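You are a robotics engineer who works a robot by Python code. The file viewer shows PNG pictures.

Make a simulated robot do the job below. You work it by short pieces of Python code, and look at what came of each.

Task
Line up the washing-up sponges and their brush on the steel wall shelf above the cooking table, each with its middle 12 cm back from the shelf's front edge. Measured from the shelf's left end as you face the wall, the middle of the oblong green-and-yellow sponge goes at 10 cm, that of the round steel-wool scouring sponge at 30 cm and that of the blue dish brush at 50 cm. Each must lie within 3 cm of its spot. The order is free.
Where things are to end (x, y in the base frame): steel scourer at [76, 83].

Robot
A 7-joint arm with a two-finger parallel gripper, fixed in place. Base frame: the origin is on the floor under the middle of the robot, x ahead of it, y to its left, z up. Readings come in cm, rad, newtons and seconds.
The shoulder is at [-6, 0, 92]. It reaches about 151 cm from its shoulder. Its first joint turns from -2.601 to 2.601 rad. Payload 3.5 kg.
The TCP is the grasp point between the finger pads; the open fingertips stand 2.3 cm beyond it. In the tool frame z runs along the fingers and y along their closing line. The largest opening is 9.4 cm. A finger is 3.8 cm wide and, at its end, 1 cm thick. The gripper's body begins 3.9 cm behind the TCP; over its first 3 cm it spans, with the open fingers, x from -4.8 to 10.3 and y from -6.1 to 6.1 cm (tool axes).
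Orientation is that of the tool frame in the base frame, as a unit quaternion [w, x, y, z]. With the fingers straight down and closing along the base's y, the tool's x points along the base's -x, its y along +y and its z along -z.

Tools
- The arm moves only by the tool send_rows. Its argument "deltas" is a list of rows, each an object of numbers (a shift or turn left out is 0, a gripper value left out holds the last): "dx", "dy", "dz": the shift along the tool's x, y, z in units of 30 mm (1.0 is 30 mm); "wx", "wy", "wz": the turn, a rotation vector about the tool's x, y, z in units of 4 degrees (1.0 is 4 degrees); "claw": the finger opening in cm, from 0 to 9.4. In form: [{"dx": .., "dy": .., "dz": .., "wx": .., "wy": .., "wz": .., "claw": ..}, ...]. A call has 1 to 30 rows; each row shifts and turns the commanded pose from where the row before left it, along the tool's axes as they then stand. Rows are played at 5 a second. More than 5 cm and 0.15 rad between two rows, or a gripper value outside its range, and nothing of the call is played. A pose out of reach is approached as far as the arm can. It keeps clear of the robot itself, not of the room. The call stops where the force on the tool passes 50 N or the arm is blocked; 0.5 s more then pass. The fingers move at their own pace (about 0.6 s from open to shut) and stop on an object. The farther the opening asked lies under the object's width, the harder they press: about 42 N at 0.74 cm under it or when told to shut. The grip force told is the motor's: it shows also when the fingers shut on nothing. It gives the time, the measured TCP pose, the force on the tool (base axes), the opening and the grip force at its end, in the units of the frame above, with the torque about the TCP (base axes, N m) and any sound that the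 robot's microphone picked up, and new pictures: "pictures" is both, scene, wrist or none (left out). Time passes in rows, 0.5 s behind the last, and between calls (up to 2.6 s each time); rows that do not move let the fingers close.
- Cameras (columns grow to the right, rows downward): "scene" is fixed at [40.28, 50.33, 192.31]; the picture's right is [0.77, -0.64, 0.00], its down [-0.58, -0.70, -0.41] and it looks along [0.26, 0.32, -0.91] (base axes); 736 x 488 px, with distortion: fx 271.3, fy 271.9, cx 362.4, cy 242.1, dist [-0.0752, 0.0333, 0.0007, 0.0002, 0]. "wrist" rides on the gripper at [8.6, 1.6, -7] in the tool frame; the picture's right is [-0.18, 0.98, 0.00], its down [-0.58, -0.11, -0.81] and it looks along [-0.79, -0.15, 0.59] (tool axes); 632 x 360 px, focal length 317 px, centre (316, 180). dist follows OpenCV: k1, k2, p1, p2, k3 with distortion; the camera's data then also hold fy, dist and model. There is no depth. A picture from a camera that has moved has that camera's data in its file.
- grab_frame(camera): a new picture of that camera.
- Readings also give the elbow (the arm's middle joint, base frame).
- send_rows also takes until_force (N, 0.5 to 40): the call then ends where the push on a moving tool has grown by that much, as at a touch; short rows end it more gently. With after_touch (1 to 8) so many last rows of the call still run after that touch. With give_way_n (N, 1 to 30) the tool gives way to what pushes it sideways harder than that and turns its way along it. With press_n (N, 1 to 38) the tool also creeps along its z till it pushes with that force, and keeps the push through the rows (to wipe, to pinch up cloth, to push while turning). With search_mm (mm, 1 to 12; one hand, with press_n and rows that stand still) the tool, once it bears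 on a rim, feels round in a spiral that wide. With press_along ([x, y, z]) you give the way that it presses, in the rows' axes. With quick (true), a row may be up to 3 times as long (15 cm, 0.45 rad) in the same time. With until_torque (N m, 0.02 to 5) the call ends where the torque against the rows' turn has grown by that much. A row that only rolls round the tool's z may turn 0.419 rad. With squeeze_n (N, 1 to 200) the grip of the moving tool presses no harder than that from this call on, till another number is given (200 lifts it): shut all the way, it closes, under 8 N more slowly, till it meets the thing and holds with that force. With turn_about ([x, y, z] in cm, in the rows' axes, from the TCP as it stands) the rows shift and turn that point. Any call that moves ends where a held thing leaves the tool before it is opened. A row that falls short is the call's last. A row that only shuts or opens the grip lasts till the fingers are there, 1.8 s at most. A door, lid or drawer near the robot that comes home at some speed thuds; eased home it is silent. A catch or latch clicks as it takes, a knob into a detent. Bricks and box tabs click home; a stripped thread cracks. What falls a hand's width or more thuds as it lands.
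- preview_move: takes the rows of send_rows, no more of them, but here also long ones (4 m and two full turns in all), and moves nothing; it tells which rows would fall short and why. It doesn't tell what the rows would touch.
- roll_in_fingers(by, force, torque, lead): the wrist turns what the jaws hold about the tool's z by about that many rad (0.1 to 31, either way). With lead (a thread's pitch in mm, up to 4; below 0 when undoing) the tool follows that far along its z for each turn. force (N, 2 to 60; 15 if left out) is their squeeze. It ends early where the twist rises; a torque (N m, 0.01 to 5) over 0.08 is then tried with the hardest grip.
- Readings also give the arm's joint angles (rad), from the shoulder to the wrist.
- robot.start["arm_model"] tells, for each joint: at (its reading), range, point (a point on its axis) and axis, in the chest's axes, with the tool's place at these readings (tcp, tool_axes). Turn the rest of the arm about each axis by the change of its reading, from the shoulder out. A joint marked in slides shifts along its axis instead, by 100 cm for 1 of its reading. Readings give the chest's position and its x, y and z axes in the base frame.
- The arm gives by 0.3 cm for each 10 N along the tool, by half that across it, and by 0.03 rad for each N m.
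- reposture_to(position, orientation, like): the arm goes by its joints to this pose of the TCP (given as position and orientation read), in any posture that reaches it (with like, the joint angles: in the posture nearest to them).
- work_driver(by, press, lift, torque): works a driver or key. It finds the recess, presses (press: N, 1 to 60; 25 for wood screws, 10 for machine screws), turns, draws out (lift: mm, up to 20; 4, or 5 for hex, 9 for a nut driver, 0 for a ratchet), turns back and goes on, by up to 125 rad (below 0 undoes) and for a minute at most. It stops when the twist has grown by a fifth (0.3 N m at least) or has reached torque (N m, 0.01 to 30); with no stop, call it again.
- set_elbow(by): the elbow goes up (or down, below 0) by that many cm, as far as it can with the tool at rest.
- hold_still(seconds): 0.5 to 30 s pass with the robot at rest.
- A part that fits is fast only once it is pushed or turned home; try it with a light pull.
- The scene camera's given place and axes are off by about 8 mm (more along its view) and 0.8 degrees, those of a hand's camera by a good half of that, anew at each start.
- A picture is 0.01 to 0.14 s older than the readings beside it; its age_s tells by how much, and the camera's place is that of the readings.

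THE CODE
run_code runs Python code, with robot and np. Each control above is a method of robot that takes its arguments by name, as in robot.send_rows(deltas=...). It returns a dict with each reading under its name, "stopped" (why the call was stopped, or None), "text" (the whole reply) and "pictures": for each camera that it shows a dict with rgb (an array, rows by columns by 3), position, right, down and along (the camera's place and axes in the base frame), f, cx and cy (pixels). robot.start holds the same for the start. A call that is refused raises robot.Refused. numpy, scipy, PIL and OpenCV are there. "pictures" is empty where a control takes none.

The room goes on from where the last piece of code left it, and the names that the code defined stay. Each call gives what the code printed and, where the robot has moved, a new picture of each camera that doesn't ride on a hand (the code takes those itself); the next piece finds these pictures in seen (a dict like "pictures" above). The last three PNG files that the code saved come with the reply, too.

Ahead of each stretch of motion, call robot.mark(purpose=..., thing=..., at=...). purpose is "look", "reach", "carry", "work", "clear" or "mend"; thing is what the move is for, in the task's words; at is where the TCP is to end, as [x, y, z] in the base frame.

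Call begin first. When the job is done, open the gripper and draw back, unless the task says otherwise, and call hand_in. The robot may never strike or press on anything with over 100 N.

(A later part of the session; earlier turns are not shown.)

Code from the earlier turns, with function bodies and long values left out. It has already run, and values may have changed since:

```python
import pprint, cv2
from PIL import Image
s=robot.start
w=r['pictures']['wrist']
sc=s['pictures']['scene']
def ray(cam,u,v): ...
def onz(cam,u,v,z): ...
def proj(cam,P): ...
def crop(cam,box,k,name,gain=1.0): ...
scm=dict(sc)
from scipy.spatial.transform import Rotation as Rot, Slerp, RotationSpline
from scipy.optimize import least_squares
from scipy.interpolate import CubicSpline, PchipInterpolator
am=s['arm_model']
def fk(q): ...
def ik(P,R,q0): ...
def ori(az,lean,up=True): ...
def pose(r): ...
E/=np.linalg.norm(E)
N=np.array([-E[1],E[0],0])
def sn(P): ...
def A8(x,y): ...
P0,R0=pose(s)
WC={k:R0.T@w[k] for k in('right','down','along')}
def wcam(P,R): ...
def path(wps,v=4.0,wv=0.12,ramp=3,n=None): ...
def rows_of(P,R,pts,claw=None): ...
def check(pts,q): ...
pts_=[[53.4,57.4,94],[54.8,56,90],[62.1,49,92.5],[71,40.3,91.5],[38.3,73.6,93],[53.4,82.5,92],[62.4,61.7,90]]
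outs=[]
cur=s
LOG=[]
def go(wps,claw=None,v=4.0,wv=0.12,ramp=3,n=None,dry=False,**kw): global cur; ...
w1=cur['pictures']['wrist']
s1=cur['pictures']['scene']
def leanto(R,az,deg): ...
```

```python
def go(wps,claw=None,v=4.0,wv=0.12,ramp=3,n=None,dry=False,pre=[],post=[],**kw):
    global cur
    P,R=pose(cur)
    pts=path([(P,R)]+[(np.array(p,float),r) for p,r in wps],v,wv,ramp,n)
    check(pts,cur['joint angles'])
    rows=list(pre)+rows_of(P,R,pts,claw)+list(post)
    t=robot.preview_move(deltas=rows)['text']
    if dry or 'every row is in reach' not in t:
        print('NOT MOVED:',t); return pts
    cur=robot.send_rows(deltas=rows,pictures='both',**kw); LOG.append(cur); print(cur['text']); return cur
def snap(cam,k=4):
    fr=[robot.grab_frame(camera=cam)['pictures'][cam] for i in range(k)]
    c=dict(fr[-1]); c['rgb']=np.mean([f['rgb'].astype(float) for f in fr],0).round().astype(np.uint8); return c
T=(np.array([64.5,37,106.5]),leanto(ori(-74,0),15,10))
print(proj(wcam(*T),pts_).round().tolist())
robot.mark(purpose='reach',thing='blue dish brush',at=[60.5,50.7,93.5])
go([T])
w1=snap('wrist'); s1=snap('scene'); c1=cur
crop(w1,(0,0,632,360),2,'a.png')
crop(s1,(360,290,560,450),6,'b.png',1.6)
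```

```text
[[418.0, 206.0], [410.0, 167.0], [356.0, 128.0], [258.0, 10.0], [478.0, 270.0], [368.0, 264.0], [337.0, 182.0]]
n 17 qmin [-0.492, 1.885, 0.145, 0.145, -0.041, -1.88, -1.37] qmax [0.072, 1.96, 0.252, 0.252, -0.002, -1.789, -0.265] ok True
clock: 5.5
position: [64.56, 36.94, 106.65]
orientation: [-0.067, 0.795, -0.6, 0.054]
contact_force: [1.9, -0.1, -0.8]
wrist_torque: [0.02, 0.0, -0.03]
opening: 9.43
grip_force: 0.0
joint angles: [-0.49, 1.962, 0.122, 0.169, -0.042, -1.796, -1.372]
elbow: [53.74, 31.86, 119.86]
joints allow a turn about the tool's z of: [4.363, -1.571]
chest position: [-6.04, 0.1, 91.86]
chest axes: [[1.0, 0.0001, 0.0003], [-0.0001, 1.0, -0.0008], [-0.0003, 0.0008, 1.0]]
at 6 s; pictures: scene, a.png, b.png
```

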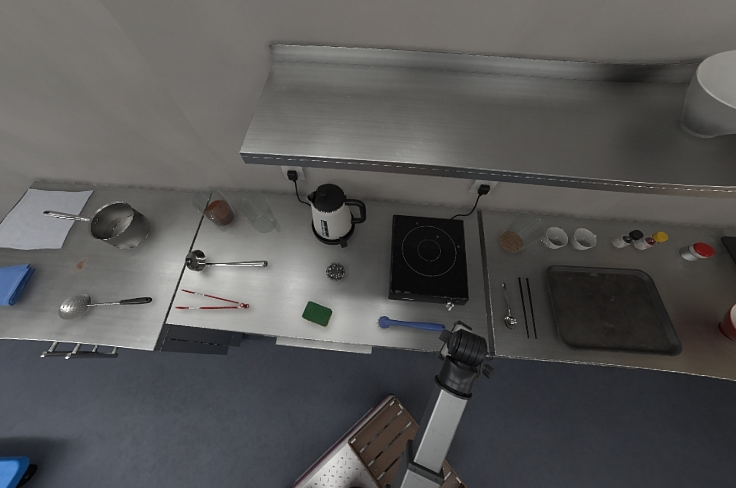

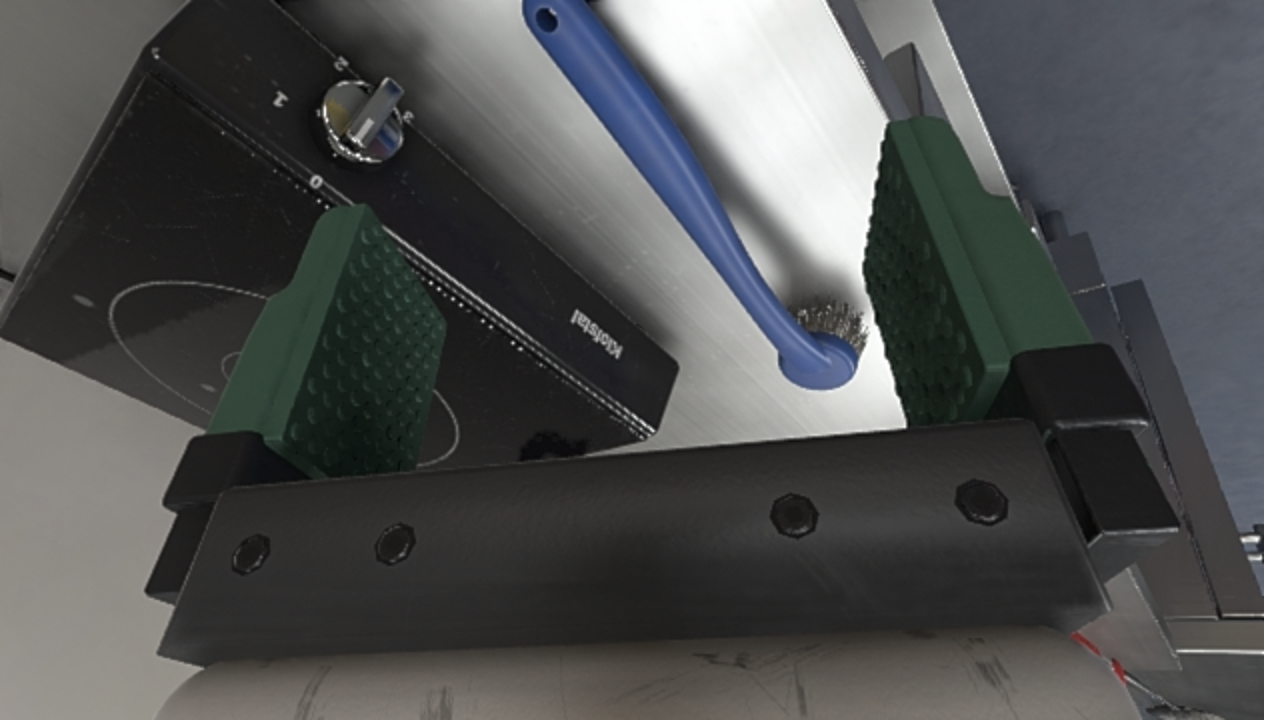

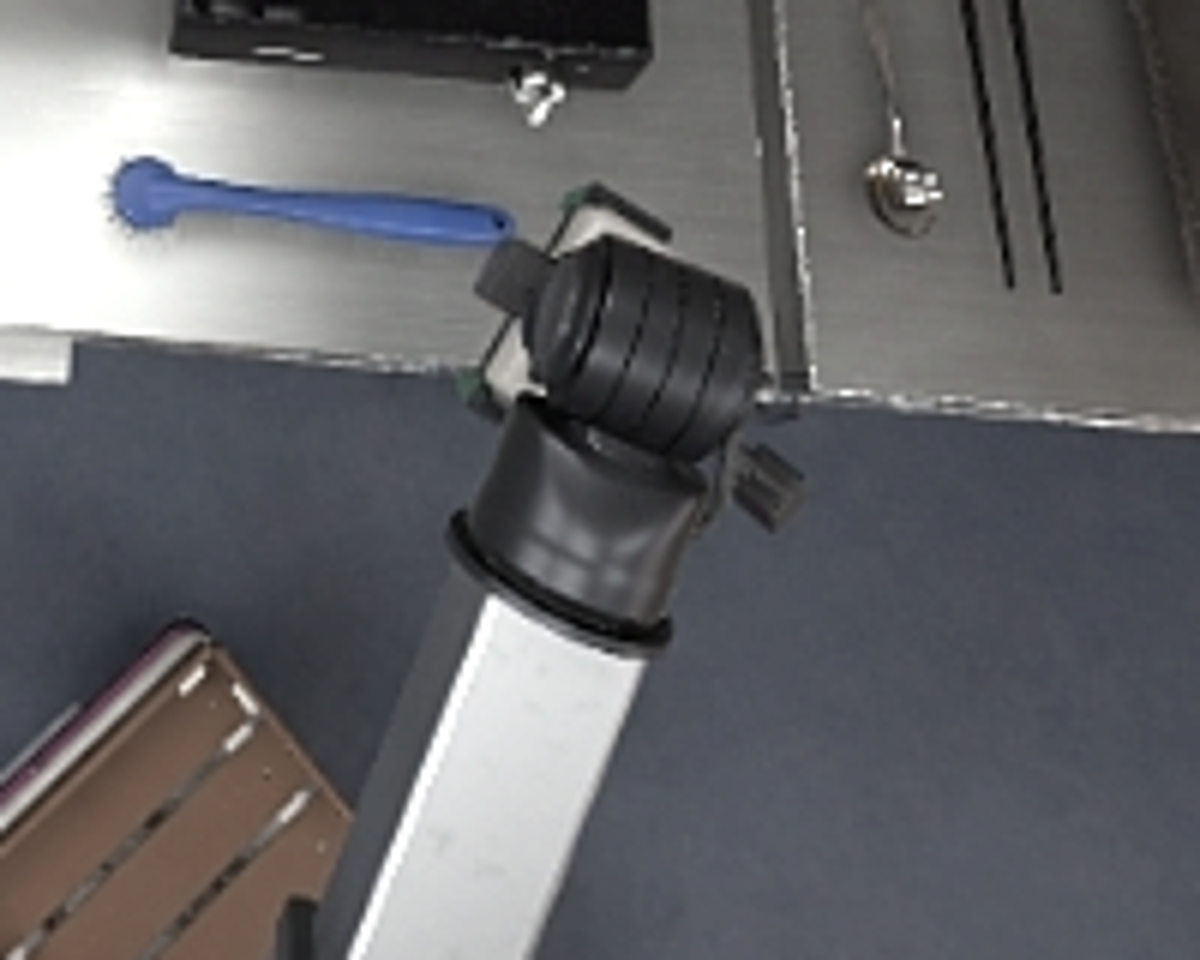

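```python
def tri(obs):
    A=np.zeros((3,3));b=np.zeros(3)
    for c,u in obs:
        d=ray(c,*u);M=np.eye(3)-np.outer(d,d);A+=M;b+=M@c['position']
    P=np.linalg.solve(A,b)
    return P,[round(float(np.linalg.norm(np.cross(P-c['position'],ray(c,*u)))),2) for c,u in obs]
def W2(x,y): return (x/2-0.5,y/2-0.5)
def B6(x,y): return (360+x/6-0.5,290+y/6-0.5)
for nm,a,b in [('hole',A8(1226,620),W2(546,19)),('head',A8(755,578),W2(816,362)),('hobFLb',A8(788,390),W2(679,366)),('hobFLt',A8(803,338),W2(655,435)),('hobFRt',B6(650,50),W2(140,68)),('logo',A8(943,391),W2(596,335)),('knob',A8(1278,465),W2(380,105))]:
    P,e=tri([(sc,a),(w1,b)]); print(nm,P,sn(P),e)
crop(w1,(240,0,460,220),5,'a.png',1.2)
crop(scm,(370,205,490,345),9,'b.png',1.8)
crop(w1,(0,0,360,240),4,'c.png',2.2)
print({a:b for a,b in w1.items() if a!='rgb'})
```

```text
hole [70.59 40.86 90.11] [21.58 78.65 90.11] [0.09, 0.09]
head [55.14 56.1  92.04] [-0.12 78.66 92.04] [0.01, 0.01]
hobFLb [62.31 61.69 90.2 ] [ 1.05 87.67 90.2 ] [0.06, 0.06]
hobFLt [63.21 62.46 95.1 ] [ 1.16 88.85 95.1 ] [0.21, 0.21]
hobFRt [83.79 42.4  95.24] [29.9  89.01 95.24] [0.16, 0.16]
logo [67.39 56.79 92.52] [ 8.11 87.75 92.52] [0.04, 0.04]
knob [76.88 44.31 92.33] [23.63 85.53 92.33] [0.0, 0.0]
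{'position': array([ 64.36,  27.99, 113.4 ]), 'right': array([-0.98, -0.09, -0.17]), 'down': array([-0.19,  0.56,  0.81]), 'along': array([ 0.02,  0.83, -0.56]), 'f': 317.0, 'cx': 316.0, 'cy': 180.0, 'age_s': 0.074}
at 6 s; pictures: a.png, b.png, c.png
```

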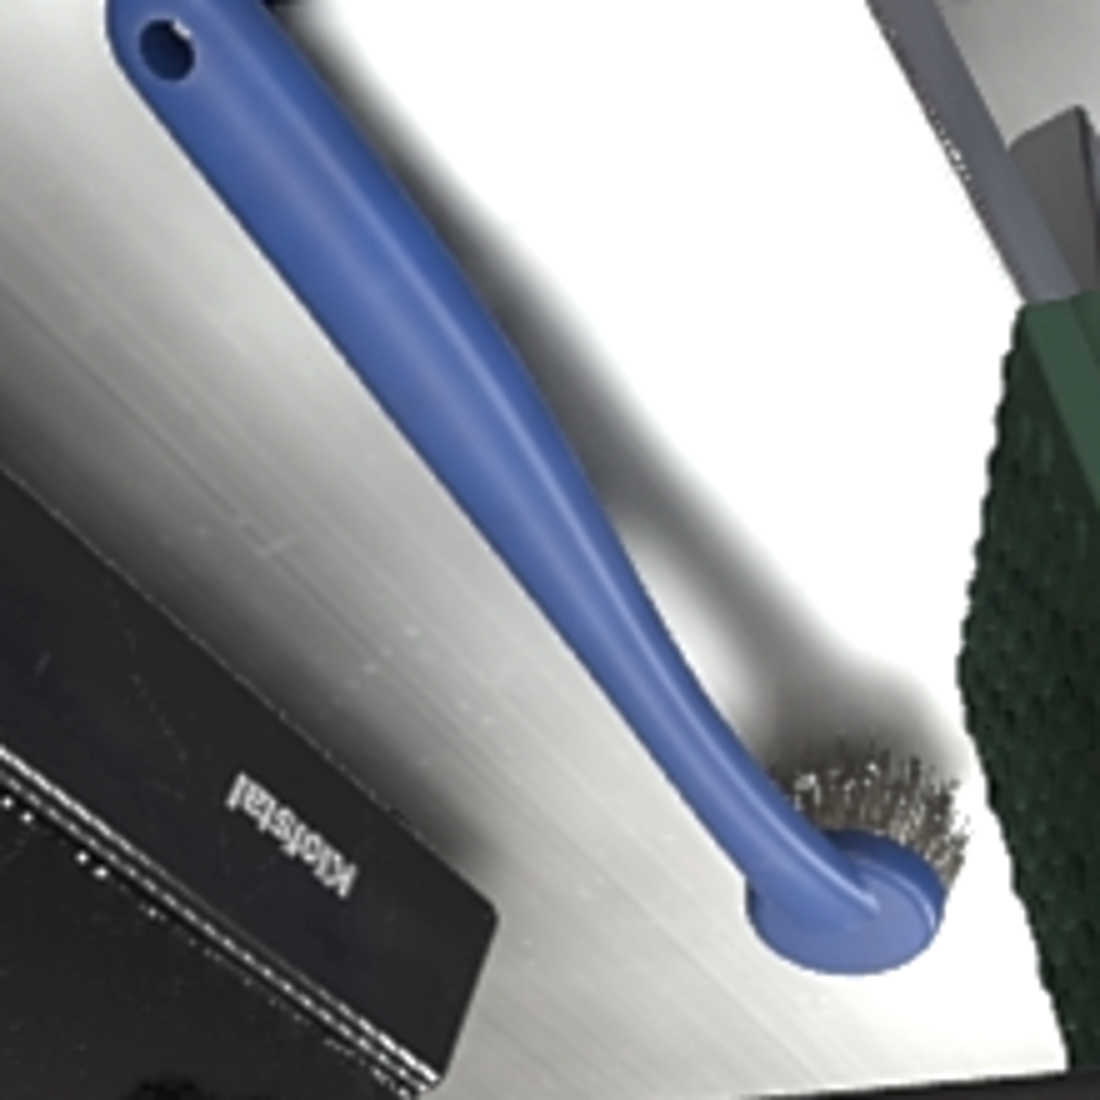

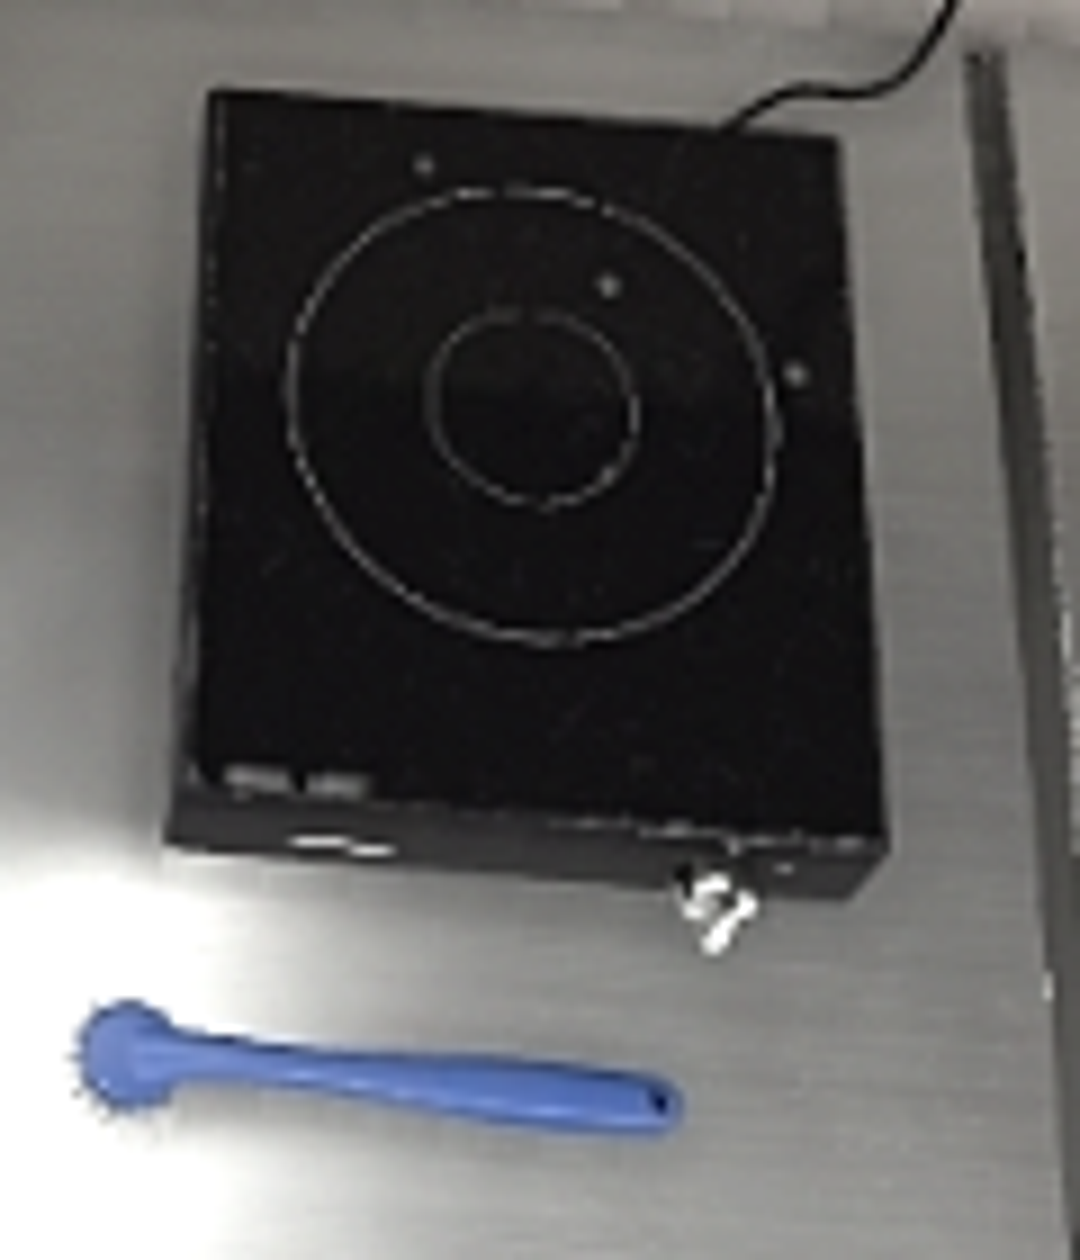

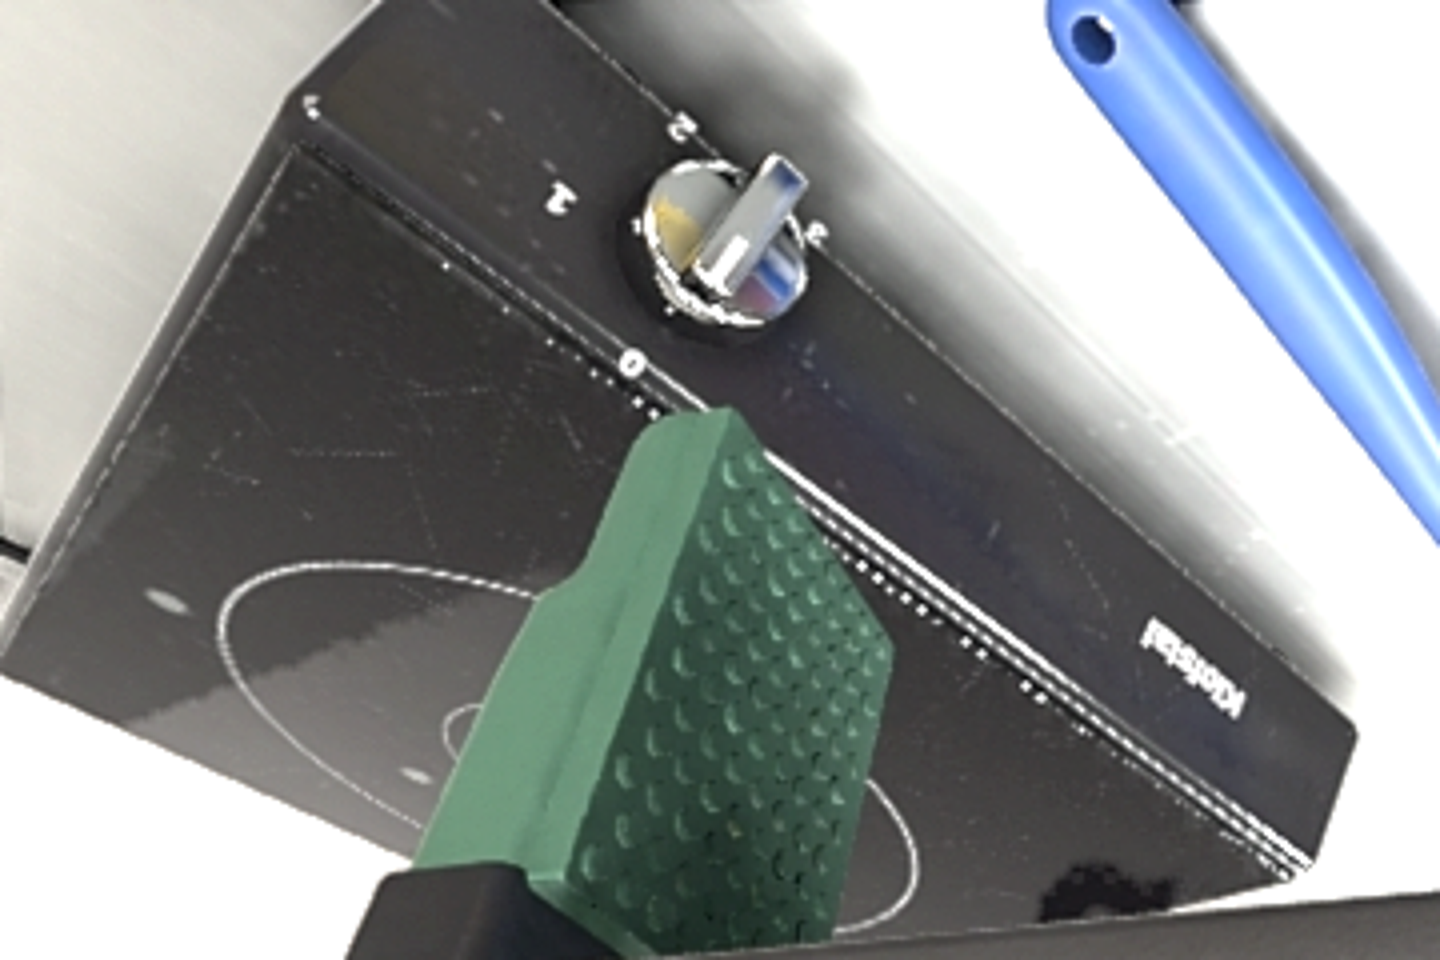

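```python
def onplane(cam,u,nv,c):
    d=ray(cam,*u); t=(c-cam['position']@nv)/(d@nv); return cam['position']+t*d
tc=wcam(np.zeros(3),np.eye(3))
for nm,u,y in [('Lnear',(367,204),-4.715),('Lfar',(447,320),-4.715),('Lbase',(283,440),-4.715),('Rnear',(887,122),4.715),('Rfar',(863,265),4.715),('Rbase',(987,368),4.715)]:
    print(nm,onplane(tc,W2(*u),np.array([0,1.,0]),y))
for u in [(200,40),(260,140),(370,300),(480,450),(570,580),(640,690),(710,780),(770,850),(830,900)]:
    print(u,sn(onplane(w1,(240+u[0]/5-.5,u[1]/5-.5),N,78.65)))
print('bristle foot',sn(onplane(w1,(240+870/5-.5,810/5-.5),N,78.65)))
def B9(x,y): return (370+x/9-.5,205+y/9-.5)
def C4(x,y): return (x/4-.5,y/4-.5)
for nm,a,b in [('dot1',B9(795,373),C4(166,600)),('dot2',B9(608,285),C4(414,774)),('FRt',B9(885,845),C4(296,130)),('FLt',B9(188,785),C4(1305,875))]:
    P,e=tri([(sc,a),(w1,b)]); print(nm,P,sn(P),e)
# table edge seen from the first wrist pictures
wA=LOG[0]['pictures']['wrist']
for z in (88,89,90):
    print(z,sn(onz(wA,*W2(440,382),z)),sn(onz(wA,*W2(918,2),z)),sn(onz(w1,*W2(828,2),z)),sn(onz(w1,*W2(885,115),z)),'scene',sn(onz(sc,*B6(400,368),z)),sn(onz(sc,*B6(1150,424),z)))
```

```text
Lnear [ 1.78 -4.71  2.48]
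Lfar [-1.76 -4.71  2.57]
Lbase [ 1.7  -4.71 -2.49]
Rnear [1.54 4.71 2.79]
Rfar [-2.13  4.71  2.96]
Rbase [ 1.54  4.71 -2.37]
(200, 40) [21.05 78.65 89.03]
(260, 140) [19.49 78.65 89.62]
(370, 300) [16.58 78.65 90.3 ]
(480, 450) [13.4  78.65 90.82]
(570, 580) [10.49 78.65 91.46]
(640, 690) [ 8.01 78.65 92.21]
(710, 780) [ 5.4  78.65 92.53]
(770, 850) [ 2.99 78.65 92.64]
(830, 900) [ 0.39 78.65 92.24]
bristle foot [-1.55 78.65 88.32]
dot1 [96.22 58.64 95.51] [ 27.35 109.31  95.51] [0.21, 0.21]
dot2 [92.96 66.9  95.51] [ 19.22 112.9   95.51] [0.2, 0.2]
FRt [83.62 42.29 95.1 ] [29.85 88.83 95.1 ] [0.08, 0.08]
FLt [63.32 62.32 95.36] [ 1.34 88.83 95.36] [0.19, 0.19]
88 [103.76  69.72  88.  ] [67.09 70.27 88.  ] [15.17 70.39 88.  ] [ 9.6  70.55 88.  ] scene [15.98 70.15 88.  ] [61.73 70.09 88.  ]
89 [102.31  69.12  89.  ] [67.05 69.65 89.  ] [15.6  70.18 89.  ] [10.26 70.34 89.  ] scene [15.76 70.1  89.  ] [61.08 70.04 89.  ]
90 [100.87  68.52  90.  ] [67.01 69.03 90.  ] [16.04 69.97 90.  ] [10.91 70.13 90.  ] scene [15.55 70.04 90.  ] [60.42 69.98 90.  ]
at 6 s; pictures: none, as the robot has not moved
```

```python
def incam(cam,P,R):
    c=dict(cam)
    for k in('right','down','along'): c[k]=R.T@cam[k]
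    c['position']=R.T@(cam['position']-P); return c
ct=incam(s1,*pose(c1))
for nm,u in [('box1',(473,291)),('box2',(513,237)),('railA',(597,181)),('railA2',(671,230)),('railB',(468,400)),('fingA',(565,200)),('fingB',(457,378)),('cam1',(807,482)),('cam2',(778,531))]:
    print(nm,[onz(ct,*B6(*u),z).round(1).tolist() for z in (2.3,-3.9,-5.5,-7,-9)])
obs=[(W2(367,204),(1,-1,1)),(W2(447,320),(-1,-1,1)),(W2(283,440),(1,-1,0)),(W2(887,122),(1,1,1)),(W2(863,265),(-1,1,1)),(W2(987,368),(1,1,0))]
def adj(c,x):
    c=dict(c); Rr=Rot.from_rotvec(x[3:6]).as_matrix()
    for k in('right','down','along'): c[k]=Rr@c[k]
    c['position']=c['position']+x[:3]; return c
scr=[(W2(251,554),(0,-1)),(W2(395,543),(1,-1)),(W2(794,515),(1,1)),(W2(981,501),(0,1))]
def fres(x):
    c=adj(tc,x); r=[]
    for u,(a,b,t) in obs: r+=list((proj(c,[a*x[6],b*4.715,x[7] if t else x[8]])[0]-u)/1.0)
    for u,(i,b) in scr: r+=list((proj(c,[x[9],b*x[10+i],x[12]])[0]-u)/0.5)
    return np.r_[r,x[:3]/0.3,x[3:6]/0.005,(x[6]-1.8)/0.1,(x[7]-2.28)/0.07]
xw=least_squares(fres,[0,0,0,0,0,0,1.8,2.3,-2.4,3,4.5,2.5,-4.5]); print(np.round(xw.x,3).tolist(),xw.fun)
```

```text
box1 [[-4.1, 0.8, 2.3], [-5.1, 1.1, -3.9], [-5.4, 1.2, -5.5], [-5.6, 1.2, -7.0], [-6.0, 1.3, -9.0]]
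box2 [[-3.7, -2.6, 2.3], [-4.8, -2.1, -3.9], [-5.1, -2.0, -5.5], [-5.3, -1.9, -7.0], [-5.7, -1.7, -9.0]]
railA [[-1.5, -7.5, 2.3], [-2.7, -6.6, -3.9], [-3.0, -6.4, -5.5], [-3.3, -6.2, -7.0], [-3.7, -5.9, -9.0]]
railA2 [[2.9, -7.4, 2.3], [1.4, -6.6, -3.9], [1.0, -6.3, -5.5], [0.6, -6.1, -7.0], [0.1, -5.9, -9.0]]
railB [[-1.6, 5.6, 2.3], [-2.8, 5.5, -3.9], [-3.1, 5.5, -5.5], [-3.4, 5.5, -7.0], [-3.8, 5.5, -9.0]]
fingA [[-2.4, -5.7, 2.3], [-3.6, -5.0, -3.9], [-3.9, -4.8, -5.5], [-4.1, -4.7, -7.0], [-4.5, -4.4, -9.0]]
fingB [[-2.6, 5.0, 2.3], [-3.8, 5.0, -3.9], [-4.0, 5.0, -5.5], [-4.3, 5.0, -7.0], [-4.7, 4.9, -9.0]]
cam1 [[14.3, -0.4, 2.3], [12.0, -0.0, -3.9], [11.4, 0.1, -5.5], [10.8, 0.2, -7.0], [10.1, 0.3, -9.0]]
cam2 [[14.2, 2.5, 2.3], [11.9, 2.6, -3.9], [11.3, 2.6, -5.5], [10.7, 2.7, -7.0], [10.0, 2.7, -9.0]]
[0.103, 0.03, -0.313, -0.001, -0.003, -0.002, 1.745, 2.297, -2.779, 2.498, 3.875, 2.13, -4.741] [ 0.88 -0.1  -0.63 -0.16 -0.42 -0.16 -0.15 -0.23  0.76  0.72 -0.19  0.08
  0.37 -0.03 -0.3   0.56 -0.31 -0.43  0.26 -0.05  0.34  0.1  -1.04 -0.25
 -0.55 -0.43 -0.55  0.24]
at 6 s; pictures: none, as the robot has not moved
```

```python
def SN(a,b,z): return a*E+b*N+np.array([0,0,z])
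def wfix(c,r):
    P,R=pose(r); t=adj(incam(c,P,R),xw.x); o=dict(t)
    for k in('right','down','along'): o[k]=R@t[k]
    o['position']=P+R@t['position']; return o
AZE=np.degrees(np.arctan2(E[1],E[0]))
Rb=ori(AZE,40)
robot.mark(purpose='reach',thing='blue dish brush',at=SN(8.5,78.65,94).round(1).tolist())
go([(SN(8.0,78.65,100),Rb)],claw={5:6.0},ramp=2)
w2=snap('wrist'); s2=snap('scene'); c2=cur
crop(w2,(0,0,632,360),2,'a.png')
crop(s2,(320,270,480,400),7,'b.png',1.6)
```

```text
n 8 qmin [-0.778, 1.821, 0.146, 0.146, -0.712, -1.795, -1.744] qmax [-0.514, 1.954, 0.158, 0.158, -0.092, -1.752, -1.398] ok True
clock: 7.6
position: [60.86, 50.55, 100.23]
orientation: [0.128, 0.869, -0.356, 0.318]
contact_force: [-0.9, -0.5, 0.0]
wrist_torque: [0.02, -0.01, 0.0]
opening: 5.98
grip_force: 0.1
joint angles: [-0.778, 1.826, 0.134, 0.182, -0.712, -1.752, -1.745]
elbow: [46.12, 51.46, 110.98]
joints allow a turn about the tool's z of: [4.712, -1.222]
chest position: [-6.04, 0.13, 91.86]
chest axes: [[1.0, 0.0, 0.0003], [0.0, 1.0, -0.0011], [-0.0003, 0.0011, 1.0]]
at 8 s; pictures: scene, a.png, b.png
```

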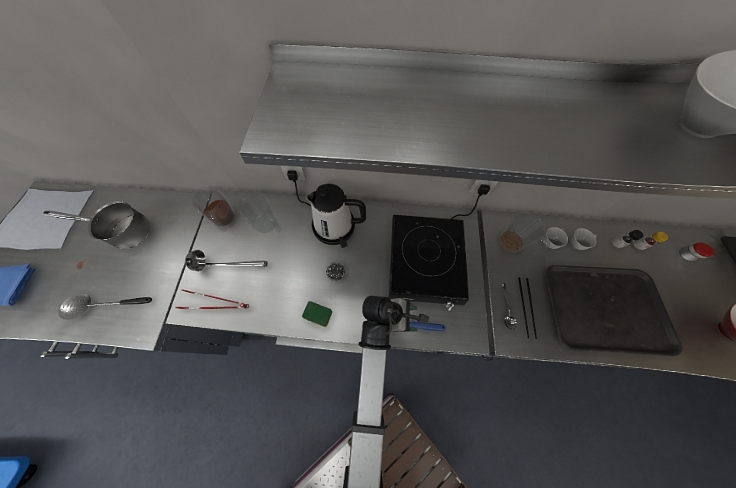

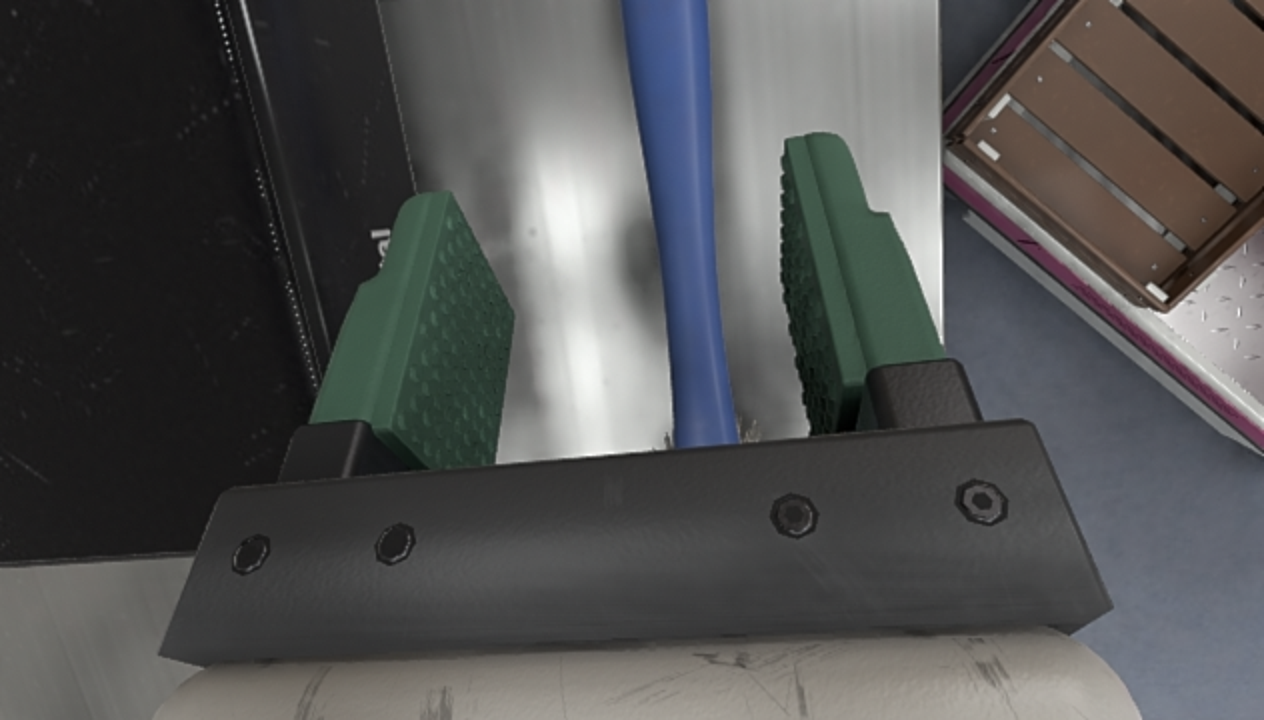

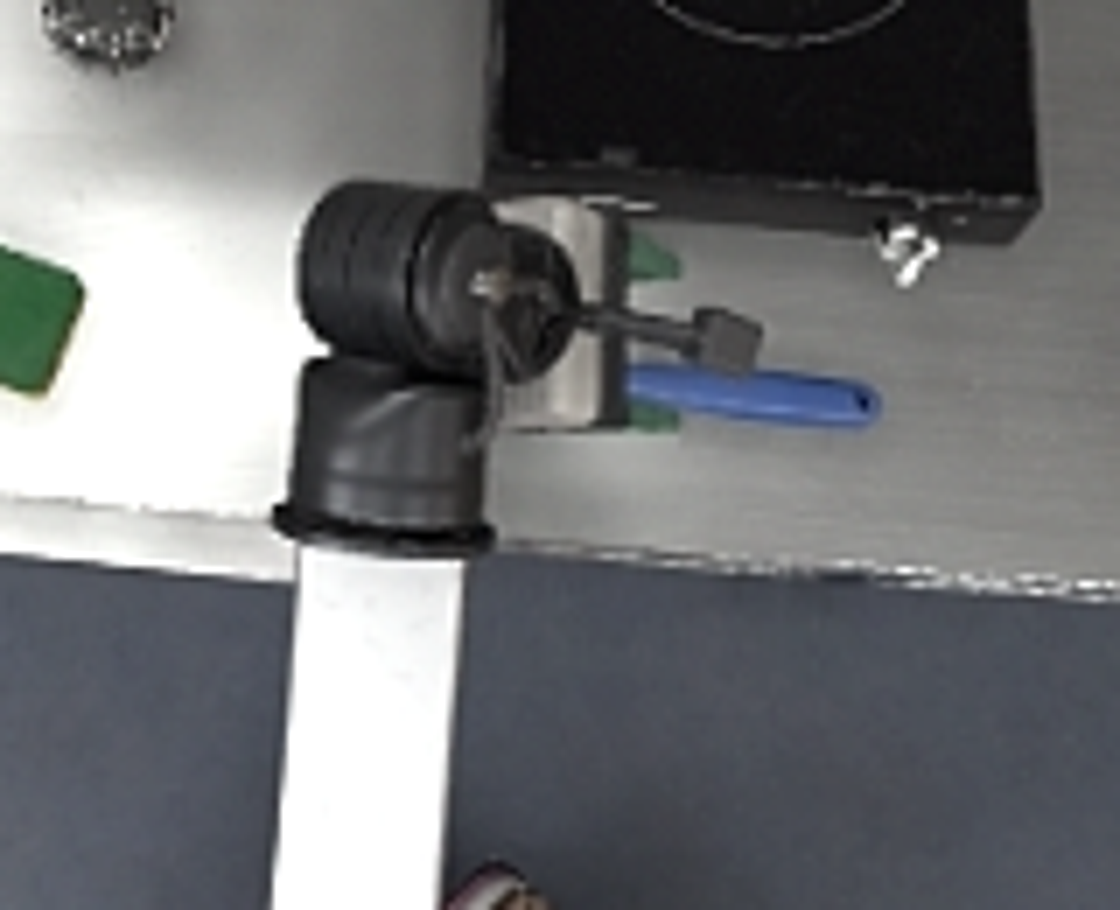

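```python
w1f=wfix(w1,c1); w2f=wfix(w2,c2)
def bluemask(c):
    a=c['rgb'].astype(int); return (a[...,2]-a[...,0]>35)&(a[...,2]-a[...,1]>25)
m=bluemask(w2)
for v in range(2,220,24):
    xs=np.nonzero(m[v,290:390])[0]+290
    z=np.interp(v,[0,100,200],[91,92.2,92.9])
    a=sn(onz(w2f,xs.min()-.5,v,z));b=sn(onz(w2f,xs.max()+.5,v,z)); print(v,(a+b)/2,'width',round(a[1]-b[1],2))
P,e=tri([(w1f,C4(1150,632)),(w2f,W2(381,233))]);print('logo l',sn(P),e)
for z in (88,89,90):
    print(z,sn(onz(w2f,*W2(941,10),z)),sn(onz(w2f,*W2(944,330),z)),sn(onz(w1f,*W2(828,2),z)),sn(onz(wfix(wA,LOG[0]),*W2(918,2),z)))
for nn in (78.3,78.65):
  for u in [(480,450),(570,580),(640,690),(710,780),(770,850)]:
    print(u,sn(onplane(w1f,(240+u[0]/5-.5,u[1]/5-.5),N,nn)))
crop(w2,(180,60,400,240),5,'a.png'); crop(w1,(280,80,420,220),7,'b.png')
print(proj(w1f,[onz(w2f,*W2(532,232),z) for z in (88,89,90)]))
```

```text
2 [15.41 77.8  91.02] width 2.42
26 [14.05 77.83 91.31] width 2.31
50 [12.68 77.84 91.6 ] width 2.14
74 [11.31 77.87 91.89] width 1.92
98 [ 9.93 77.88 92.18] width 1.75
122 [ 8.54 77.89 92.35] width 1.58
146 [ 7.13 77.93 92.52] width 1.48
170 [ 5.68 77.95 92.69] width 1.55
194 [ 4.21 77.96 92.86] width 1.63
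218 [ 2.67 77.98 92.9 ] width 1.84
logo l [10.2  86.97 93.28] [0.09, 0.09]
88 [14.58 69.2  88.  ] [ 4.07 69.37 88.  ] [14.99 70.31 88.  ] [67.   70.51 88.  ]
89 [14.38 69.54 89.  ] [ 4.31 69.7  89.  ] [15.43 70.1  89.  ] [66.96 69.88 89.  ]
90 [14.17 69.87 90.  ] [ 4.56 70.03 90.  ] [15.87 69.89 90.  ] [66.92 69.26 90.  ]
(480, 450) [13.54 78.3  91.48]
(570, 580) [10.66 78.3  92.11]
(640, 690) [ 8.21 78.3  92.85]
(710, 780) [ 5.63 78.3  93.16]
(770, 850) [ 3.24 78.3  93.27]
(480, 450) [13.2  78.65 90.9 ]
(570, 580) [10.25 78.65 91.54]
(640, 690) [ 7.74 78.65 92.3 ]
(710, 780) [ 5.09 78.65 92.62]
(770, 850) [ 2.64 78.65 92.73]
[[322.26 115.46]
 [322.79 120.79]
 [323.34 126.36]]
at 8 s; pictures: a.png, b.png
```

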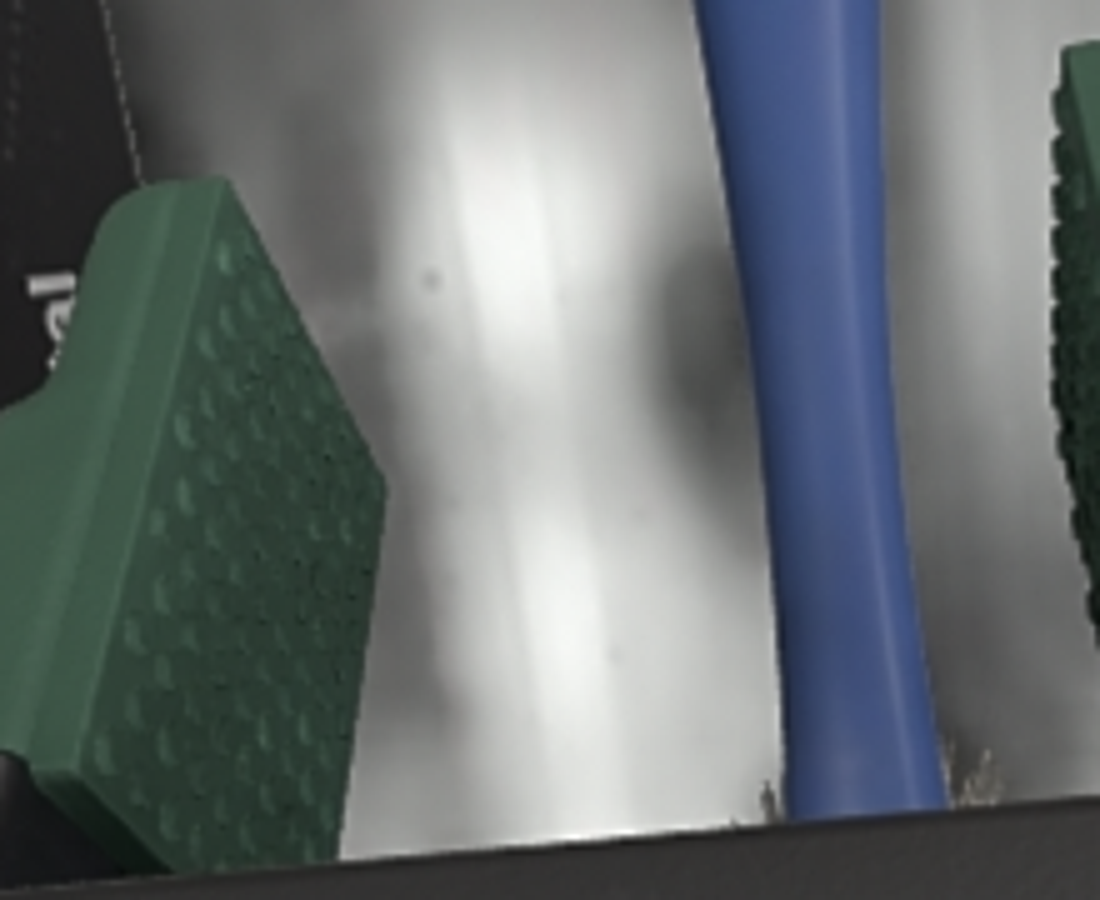

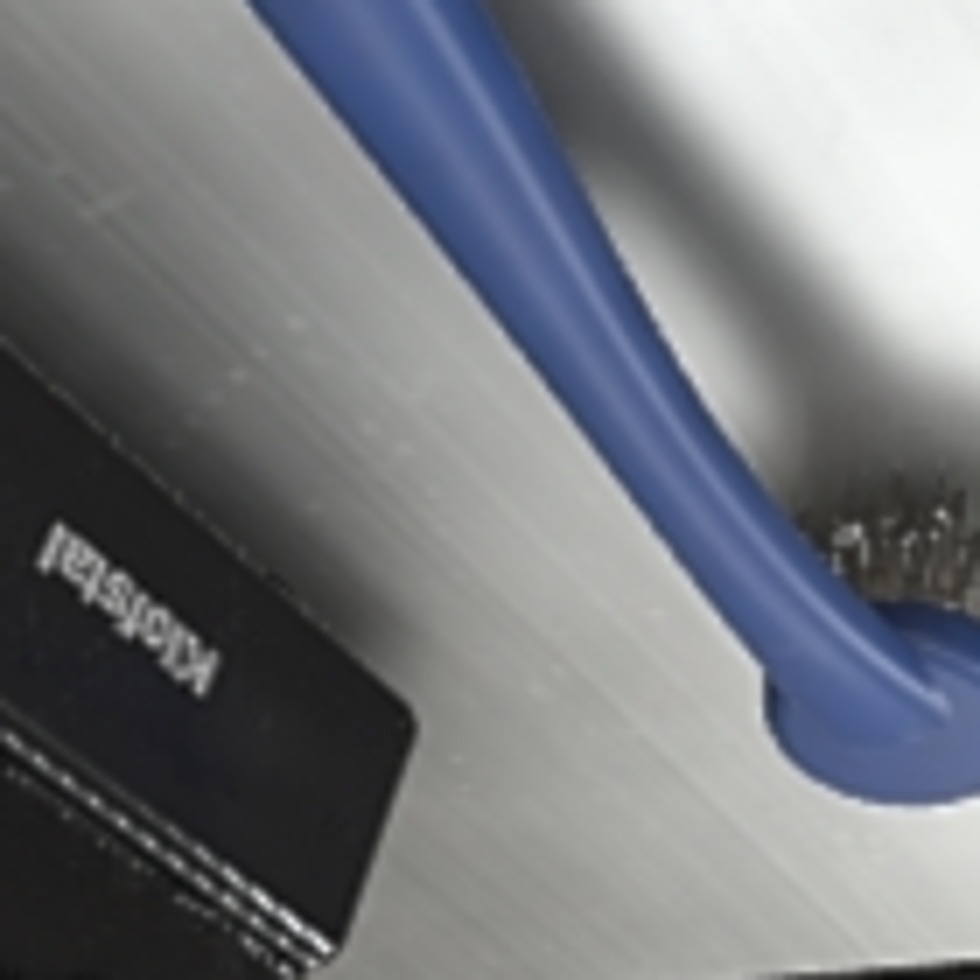

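```python
for nm,u,nn in [('hole',W2(546,19),77.75),('head',W2(816,364),78.05)]:
    print(nm,sn(onplane(w1f,u,N,nn)))
Rb=ori(AZE-0.8,40); G=SN(9.2,77.93,94.8)
robot.mark(purpose='reach',thing='blue dish brush',at=G.round(1).tolist())
go([(G,Rb)],v=2.0,ramp=2,post=[dict(claw=0),{}],squeeze_n=25)
w3=snap('wrist'); c3=cur
crop(w3,(0,0,632,360),2,'a.png')
```

```text
hole [21.72 77.75 91.63]
head [ 0.69 78.05 93.23]
n 4 qmin [-0.777, 1.762, 0.149, 0.149, -0.712, -1.744, -1.738] qmax [-0.763, 1.813, 0.157, 0.157, -0.706, -1.707, -1.706] ok True
clock: 10.9
position: [61.11, 49.05, 94.5]
orientation: [0.134, 0.867, -0.362, 0.315]
contact_force: [0.6, 1.1, 0.2]
mean force: [0.08, -0.36, -0.1]
wrist_torque: [0.0, -0.02, -0.05]
opening: 1.79
grip_force: 21.4
joint angles: [-0.763, 1.763, 0.126, 0.171, -0.705, -1.71, -1.707]
elbow: [46.48, 50.3, 105.9]
joints allow a turn about the tool's z of: [4.712, -1.222]
chest position: [-6.04, 0.13, 91.86]
chest axes: [[1.0, 0.0, 0.0003], [0.0, 1.0, -0.0011], [-0.0003, 0.0011, 1.0]]
at 11 s; pictures: scene, a.png
```

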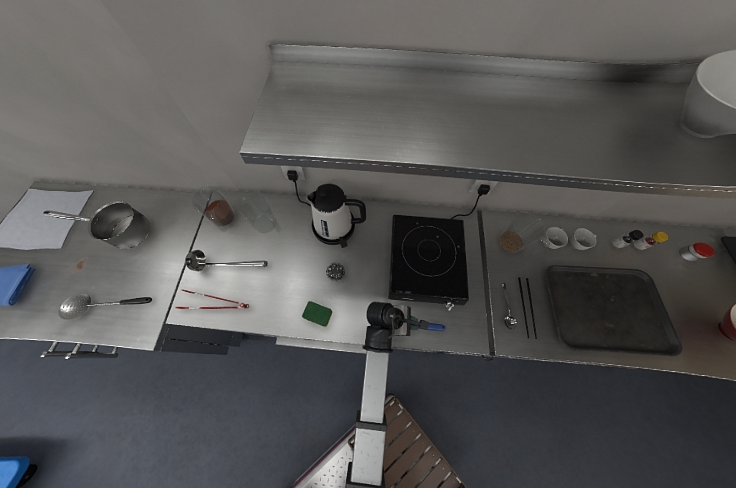

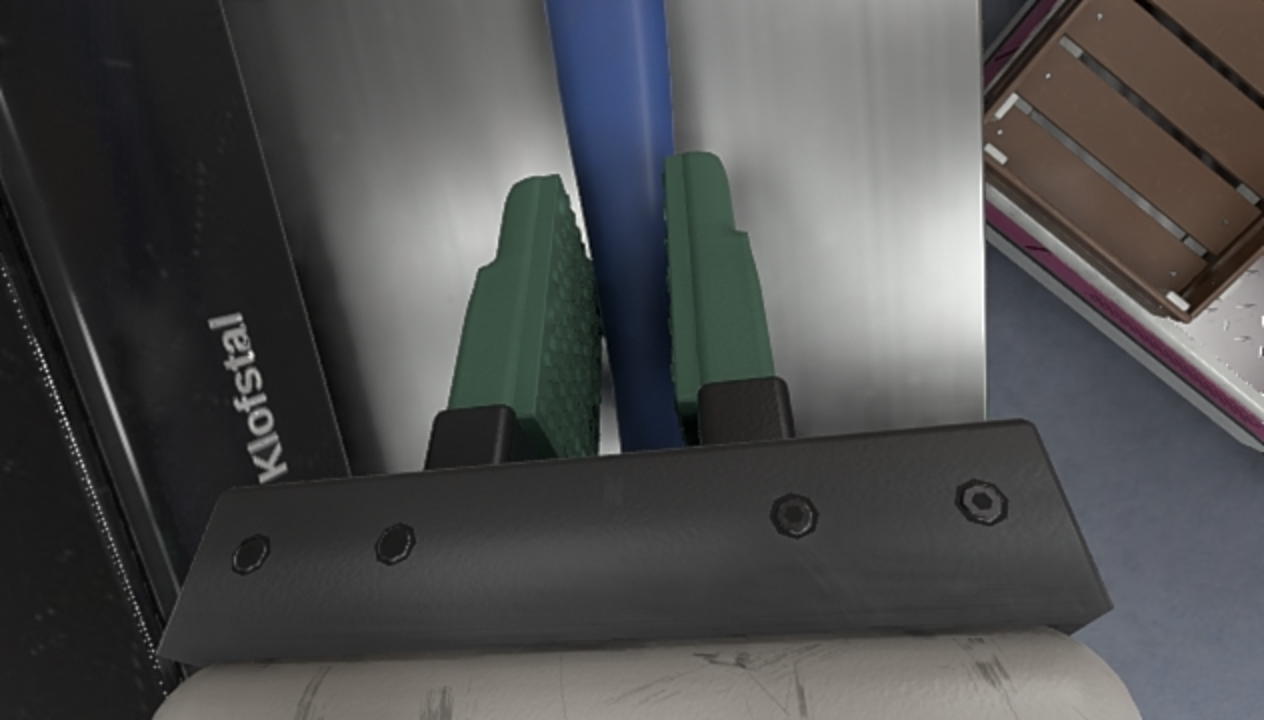

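```python
CMD=[None]
def go(wps,claw=None,v=4.0,wv=0.12,ramp=3,n=None,dry=False,pre=[],post=[],**kw):
    global cur
    P,R=CMD[0] if CMD[0] is not None else pose(cur)
    pts=path([(P,R)]+[(np.array(p,float),r) for p,r in wps],v,wv,ramp,n)
    check(pts,cur['joint angles'])
    rows=list(pre)+rows_of(P,R,pts,claw)+list(post)
    t=robot.preview_move(deltas=rows)['text']
    if dry or 'every row is in reach' not in t:
        print('NOT MOVED:',t); return pts
    cur=robot.send_rows(deltas=rows,pictures='both',**kw); LOG.append(cur); print(cur['text'])
    Pm,Rm=pose(cur); print('sn',sn(Pm),'miss',Pm-pts[-1][0],np.degrees(Rot.from_matrix(Rm@pts[-1][1].T).as_rotvec()),'stopped',cur['stopped'])
    return cur
def shelfdist(P,z=151.5):
    a=sn(P); dn=max(0,99.8-a[1]); dz=max(0,a[2]-z,z-5-a[2]); return np.hypot(dn,dz)
Pg,Rg=pose(c3)
bp=[Rg.T@(SN(*a)-Pg) for a in [(22.8,77.75,90),(22.8,77.75,91.5),(0.7,80.5,90),(-1.8,78,90),(3,78,90)]]
bmid=Rg.T@(SN(10.6,77.9,92.5)-Pg)
Rp=ori(2,40)
WP=[(SN(9.4,78.2,108),ori(AZE+7,40)),(SN(11,81,143),ori(-11,40)),(SN(12.3,86.5,158.5),ori(-1,40)),(SN(13.6,99,161.5),Rp)]
pts=go(WP,dry=True,v=4.5)
print([round(min(shelfdist(p+r@b) for b in bp),1) for p,r in pts])
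print(ik(SN(14.8,111.2,157.5),Rp,[-.7,2.1,.4,.4,0,-1.4,-2.4]).round(3).tolist())
```

```text
n 20 qmin [-0.764, 1.776, 0.15, 0.15, -0.707, -1.758, -2.662] qmax [-0.685, 2.332, 0.363, 0.363, -0.402, -1.684, -1.728] ok True
NOT MOVED: every row is in reach
[np.float64(57.8), np.float64(55.0), np.float64(50.7), np.float64(46.4), np.float64(42.1), np.float64(37.8), np.float64(33.5), np.float64(29.2), np.float64(25.0), np.float64(20.9), np.float64(17.0), np.float64(13.4), np.float64(10.5), np.float64(8.6), np.float64(6.7), np.float64(4.5), np.float64(4.3), np.float64(5.2), np.float64(5.5), np.float64(5.5)]
[-0.686, 2.2, 0.398, 0.398, -0.4, -1.609, -2.629]
at 11 s; pictures: scene
```

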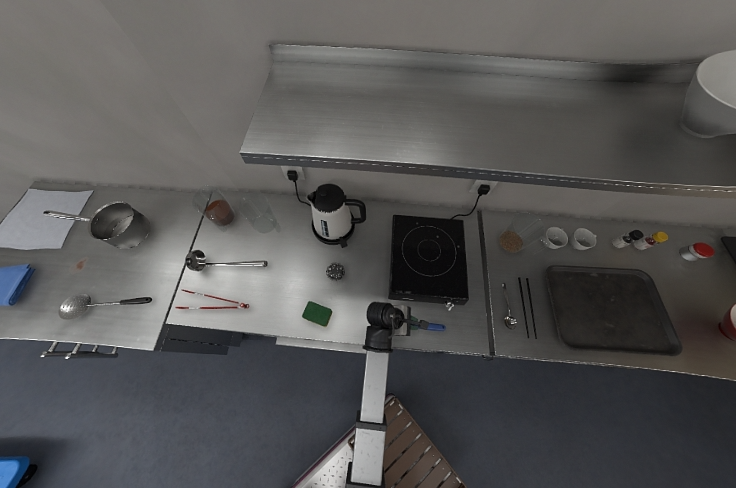

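```python
WP=[(SN(9.4,78.2,108),ori(AZE+7,40)),(SN(11,80.5,143),ori(-11,40)),(SN(12.3,86,159.5),ori(-1,40)),(SN(13.6,99.5,162),Rp)]
robot.mark(purpose='carry',thing='blue dish brush',at=SN(14.8,111.2,155.3).round(1).tolist())
go(WP,v=4.3)
w4=snap('wrist'); s4=snap('scene'); c4=cur
crop(w4,(0,0,632,360),2,'a.png')
crop(s4,(400,60,700,300),4,'b.png',1.5)
```

```text
n 21 qmin [-0.764, 1.776, 0.15, 0.15, -0.707, -1.765, -2.662] qmax [-0.686, 2.339, 0.366, 0.366, -0.403, -1.685, -1.727] ok True
clock: 16.1
position: [79.62, 60.9, 161.98]
orientation: [-0.007, 0.939, 0.016, 0.343]
contact_force: [0.0, 0.2, -0.9]
wrist_torque: [-0.04, 0.04, 0.03]
opening: 1.79
grip_force: 21.6
joint angles: [-0.679, 2.285, 0.347, 0.384, -0.398, -1.682, -2.665]
elbow: [62.75, 55.71, 169.03]
joints allow a turn about the tool's z of: [5.585, -0.349]
chest position: [-6.03, 0.14, 91.86]
chest axes: [[1.0, 0.0, 0.0002], [0.0, 1.0, -0.0012], [-0.0002, 0.0012, 1.0]]
sn [ 13.94  99.27 161.98] miss [ 0.08 -0.4  -0.02] [ 0.13 -0.13 -0.  ] stopped None
at 16 s; pictures: scene, a.png, b.png
```

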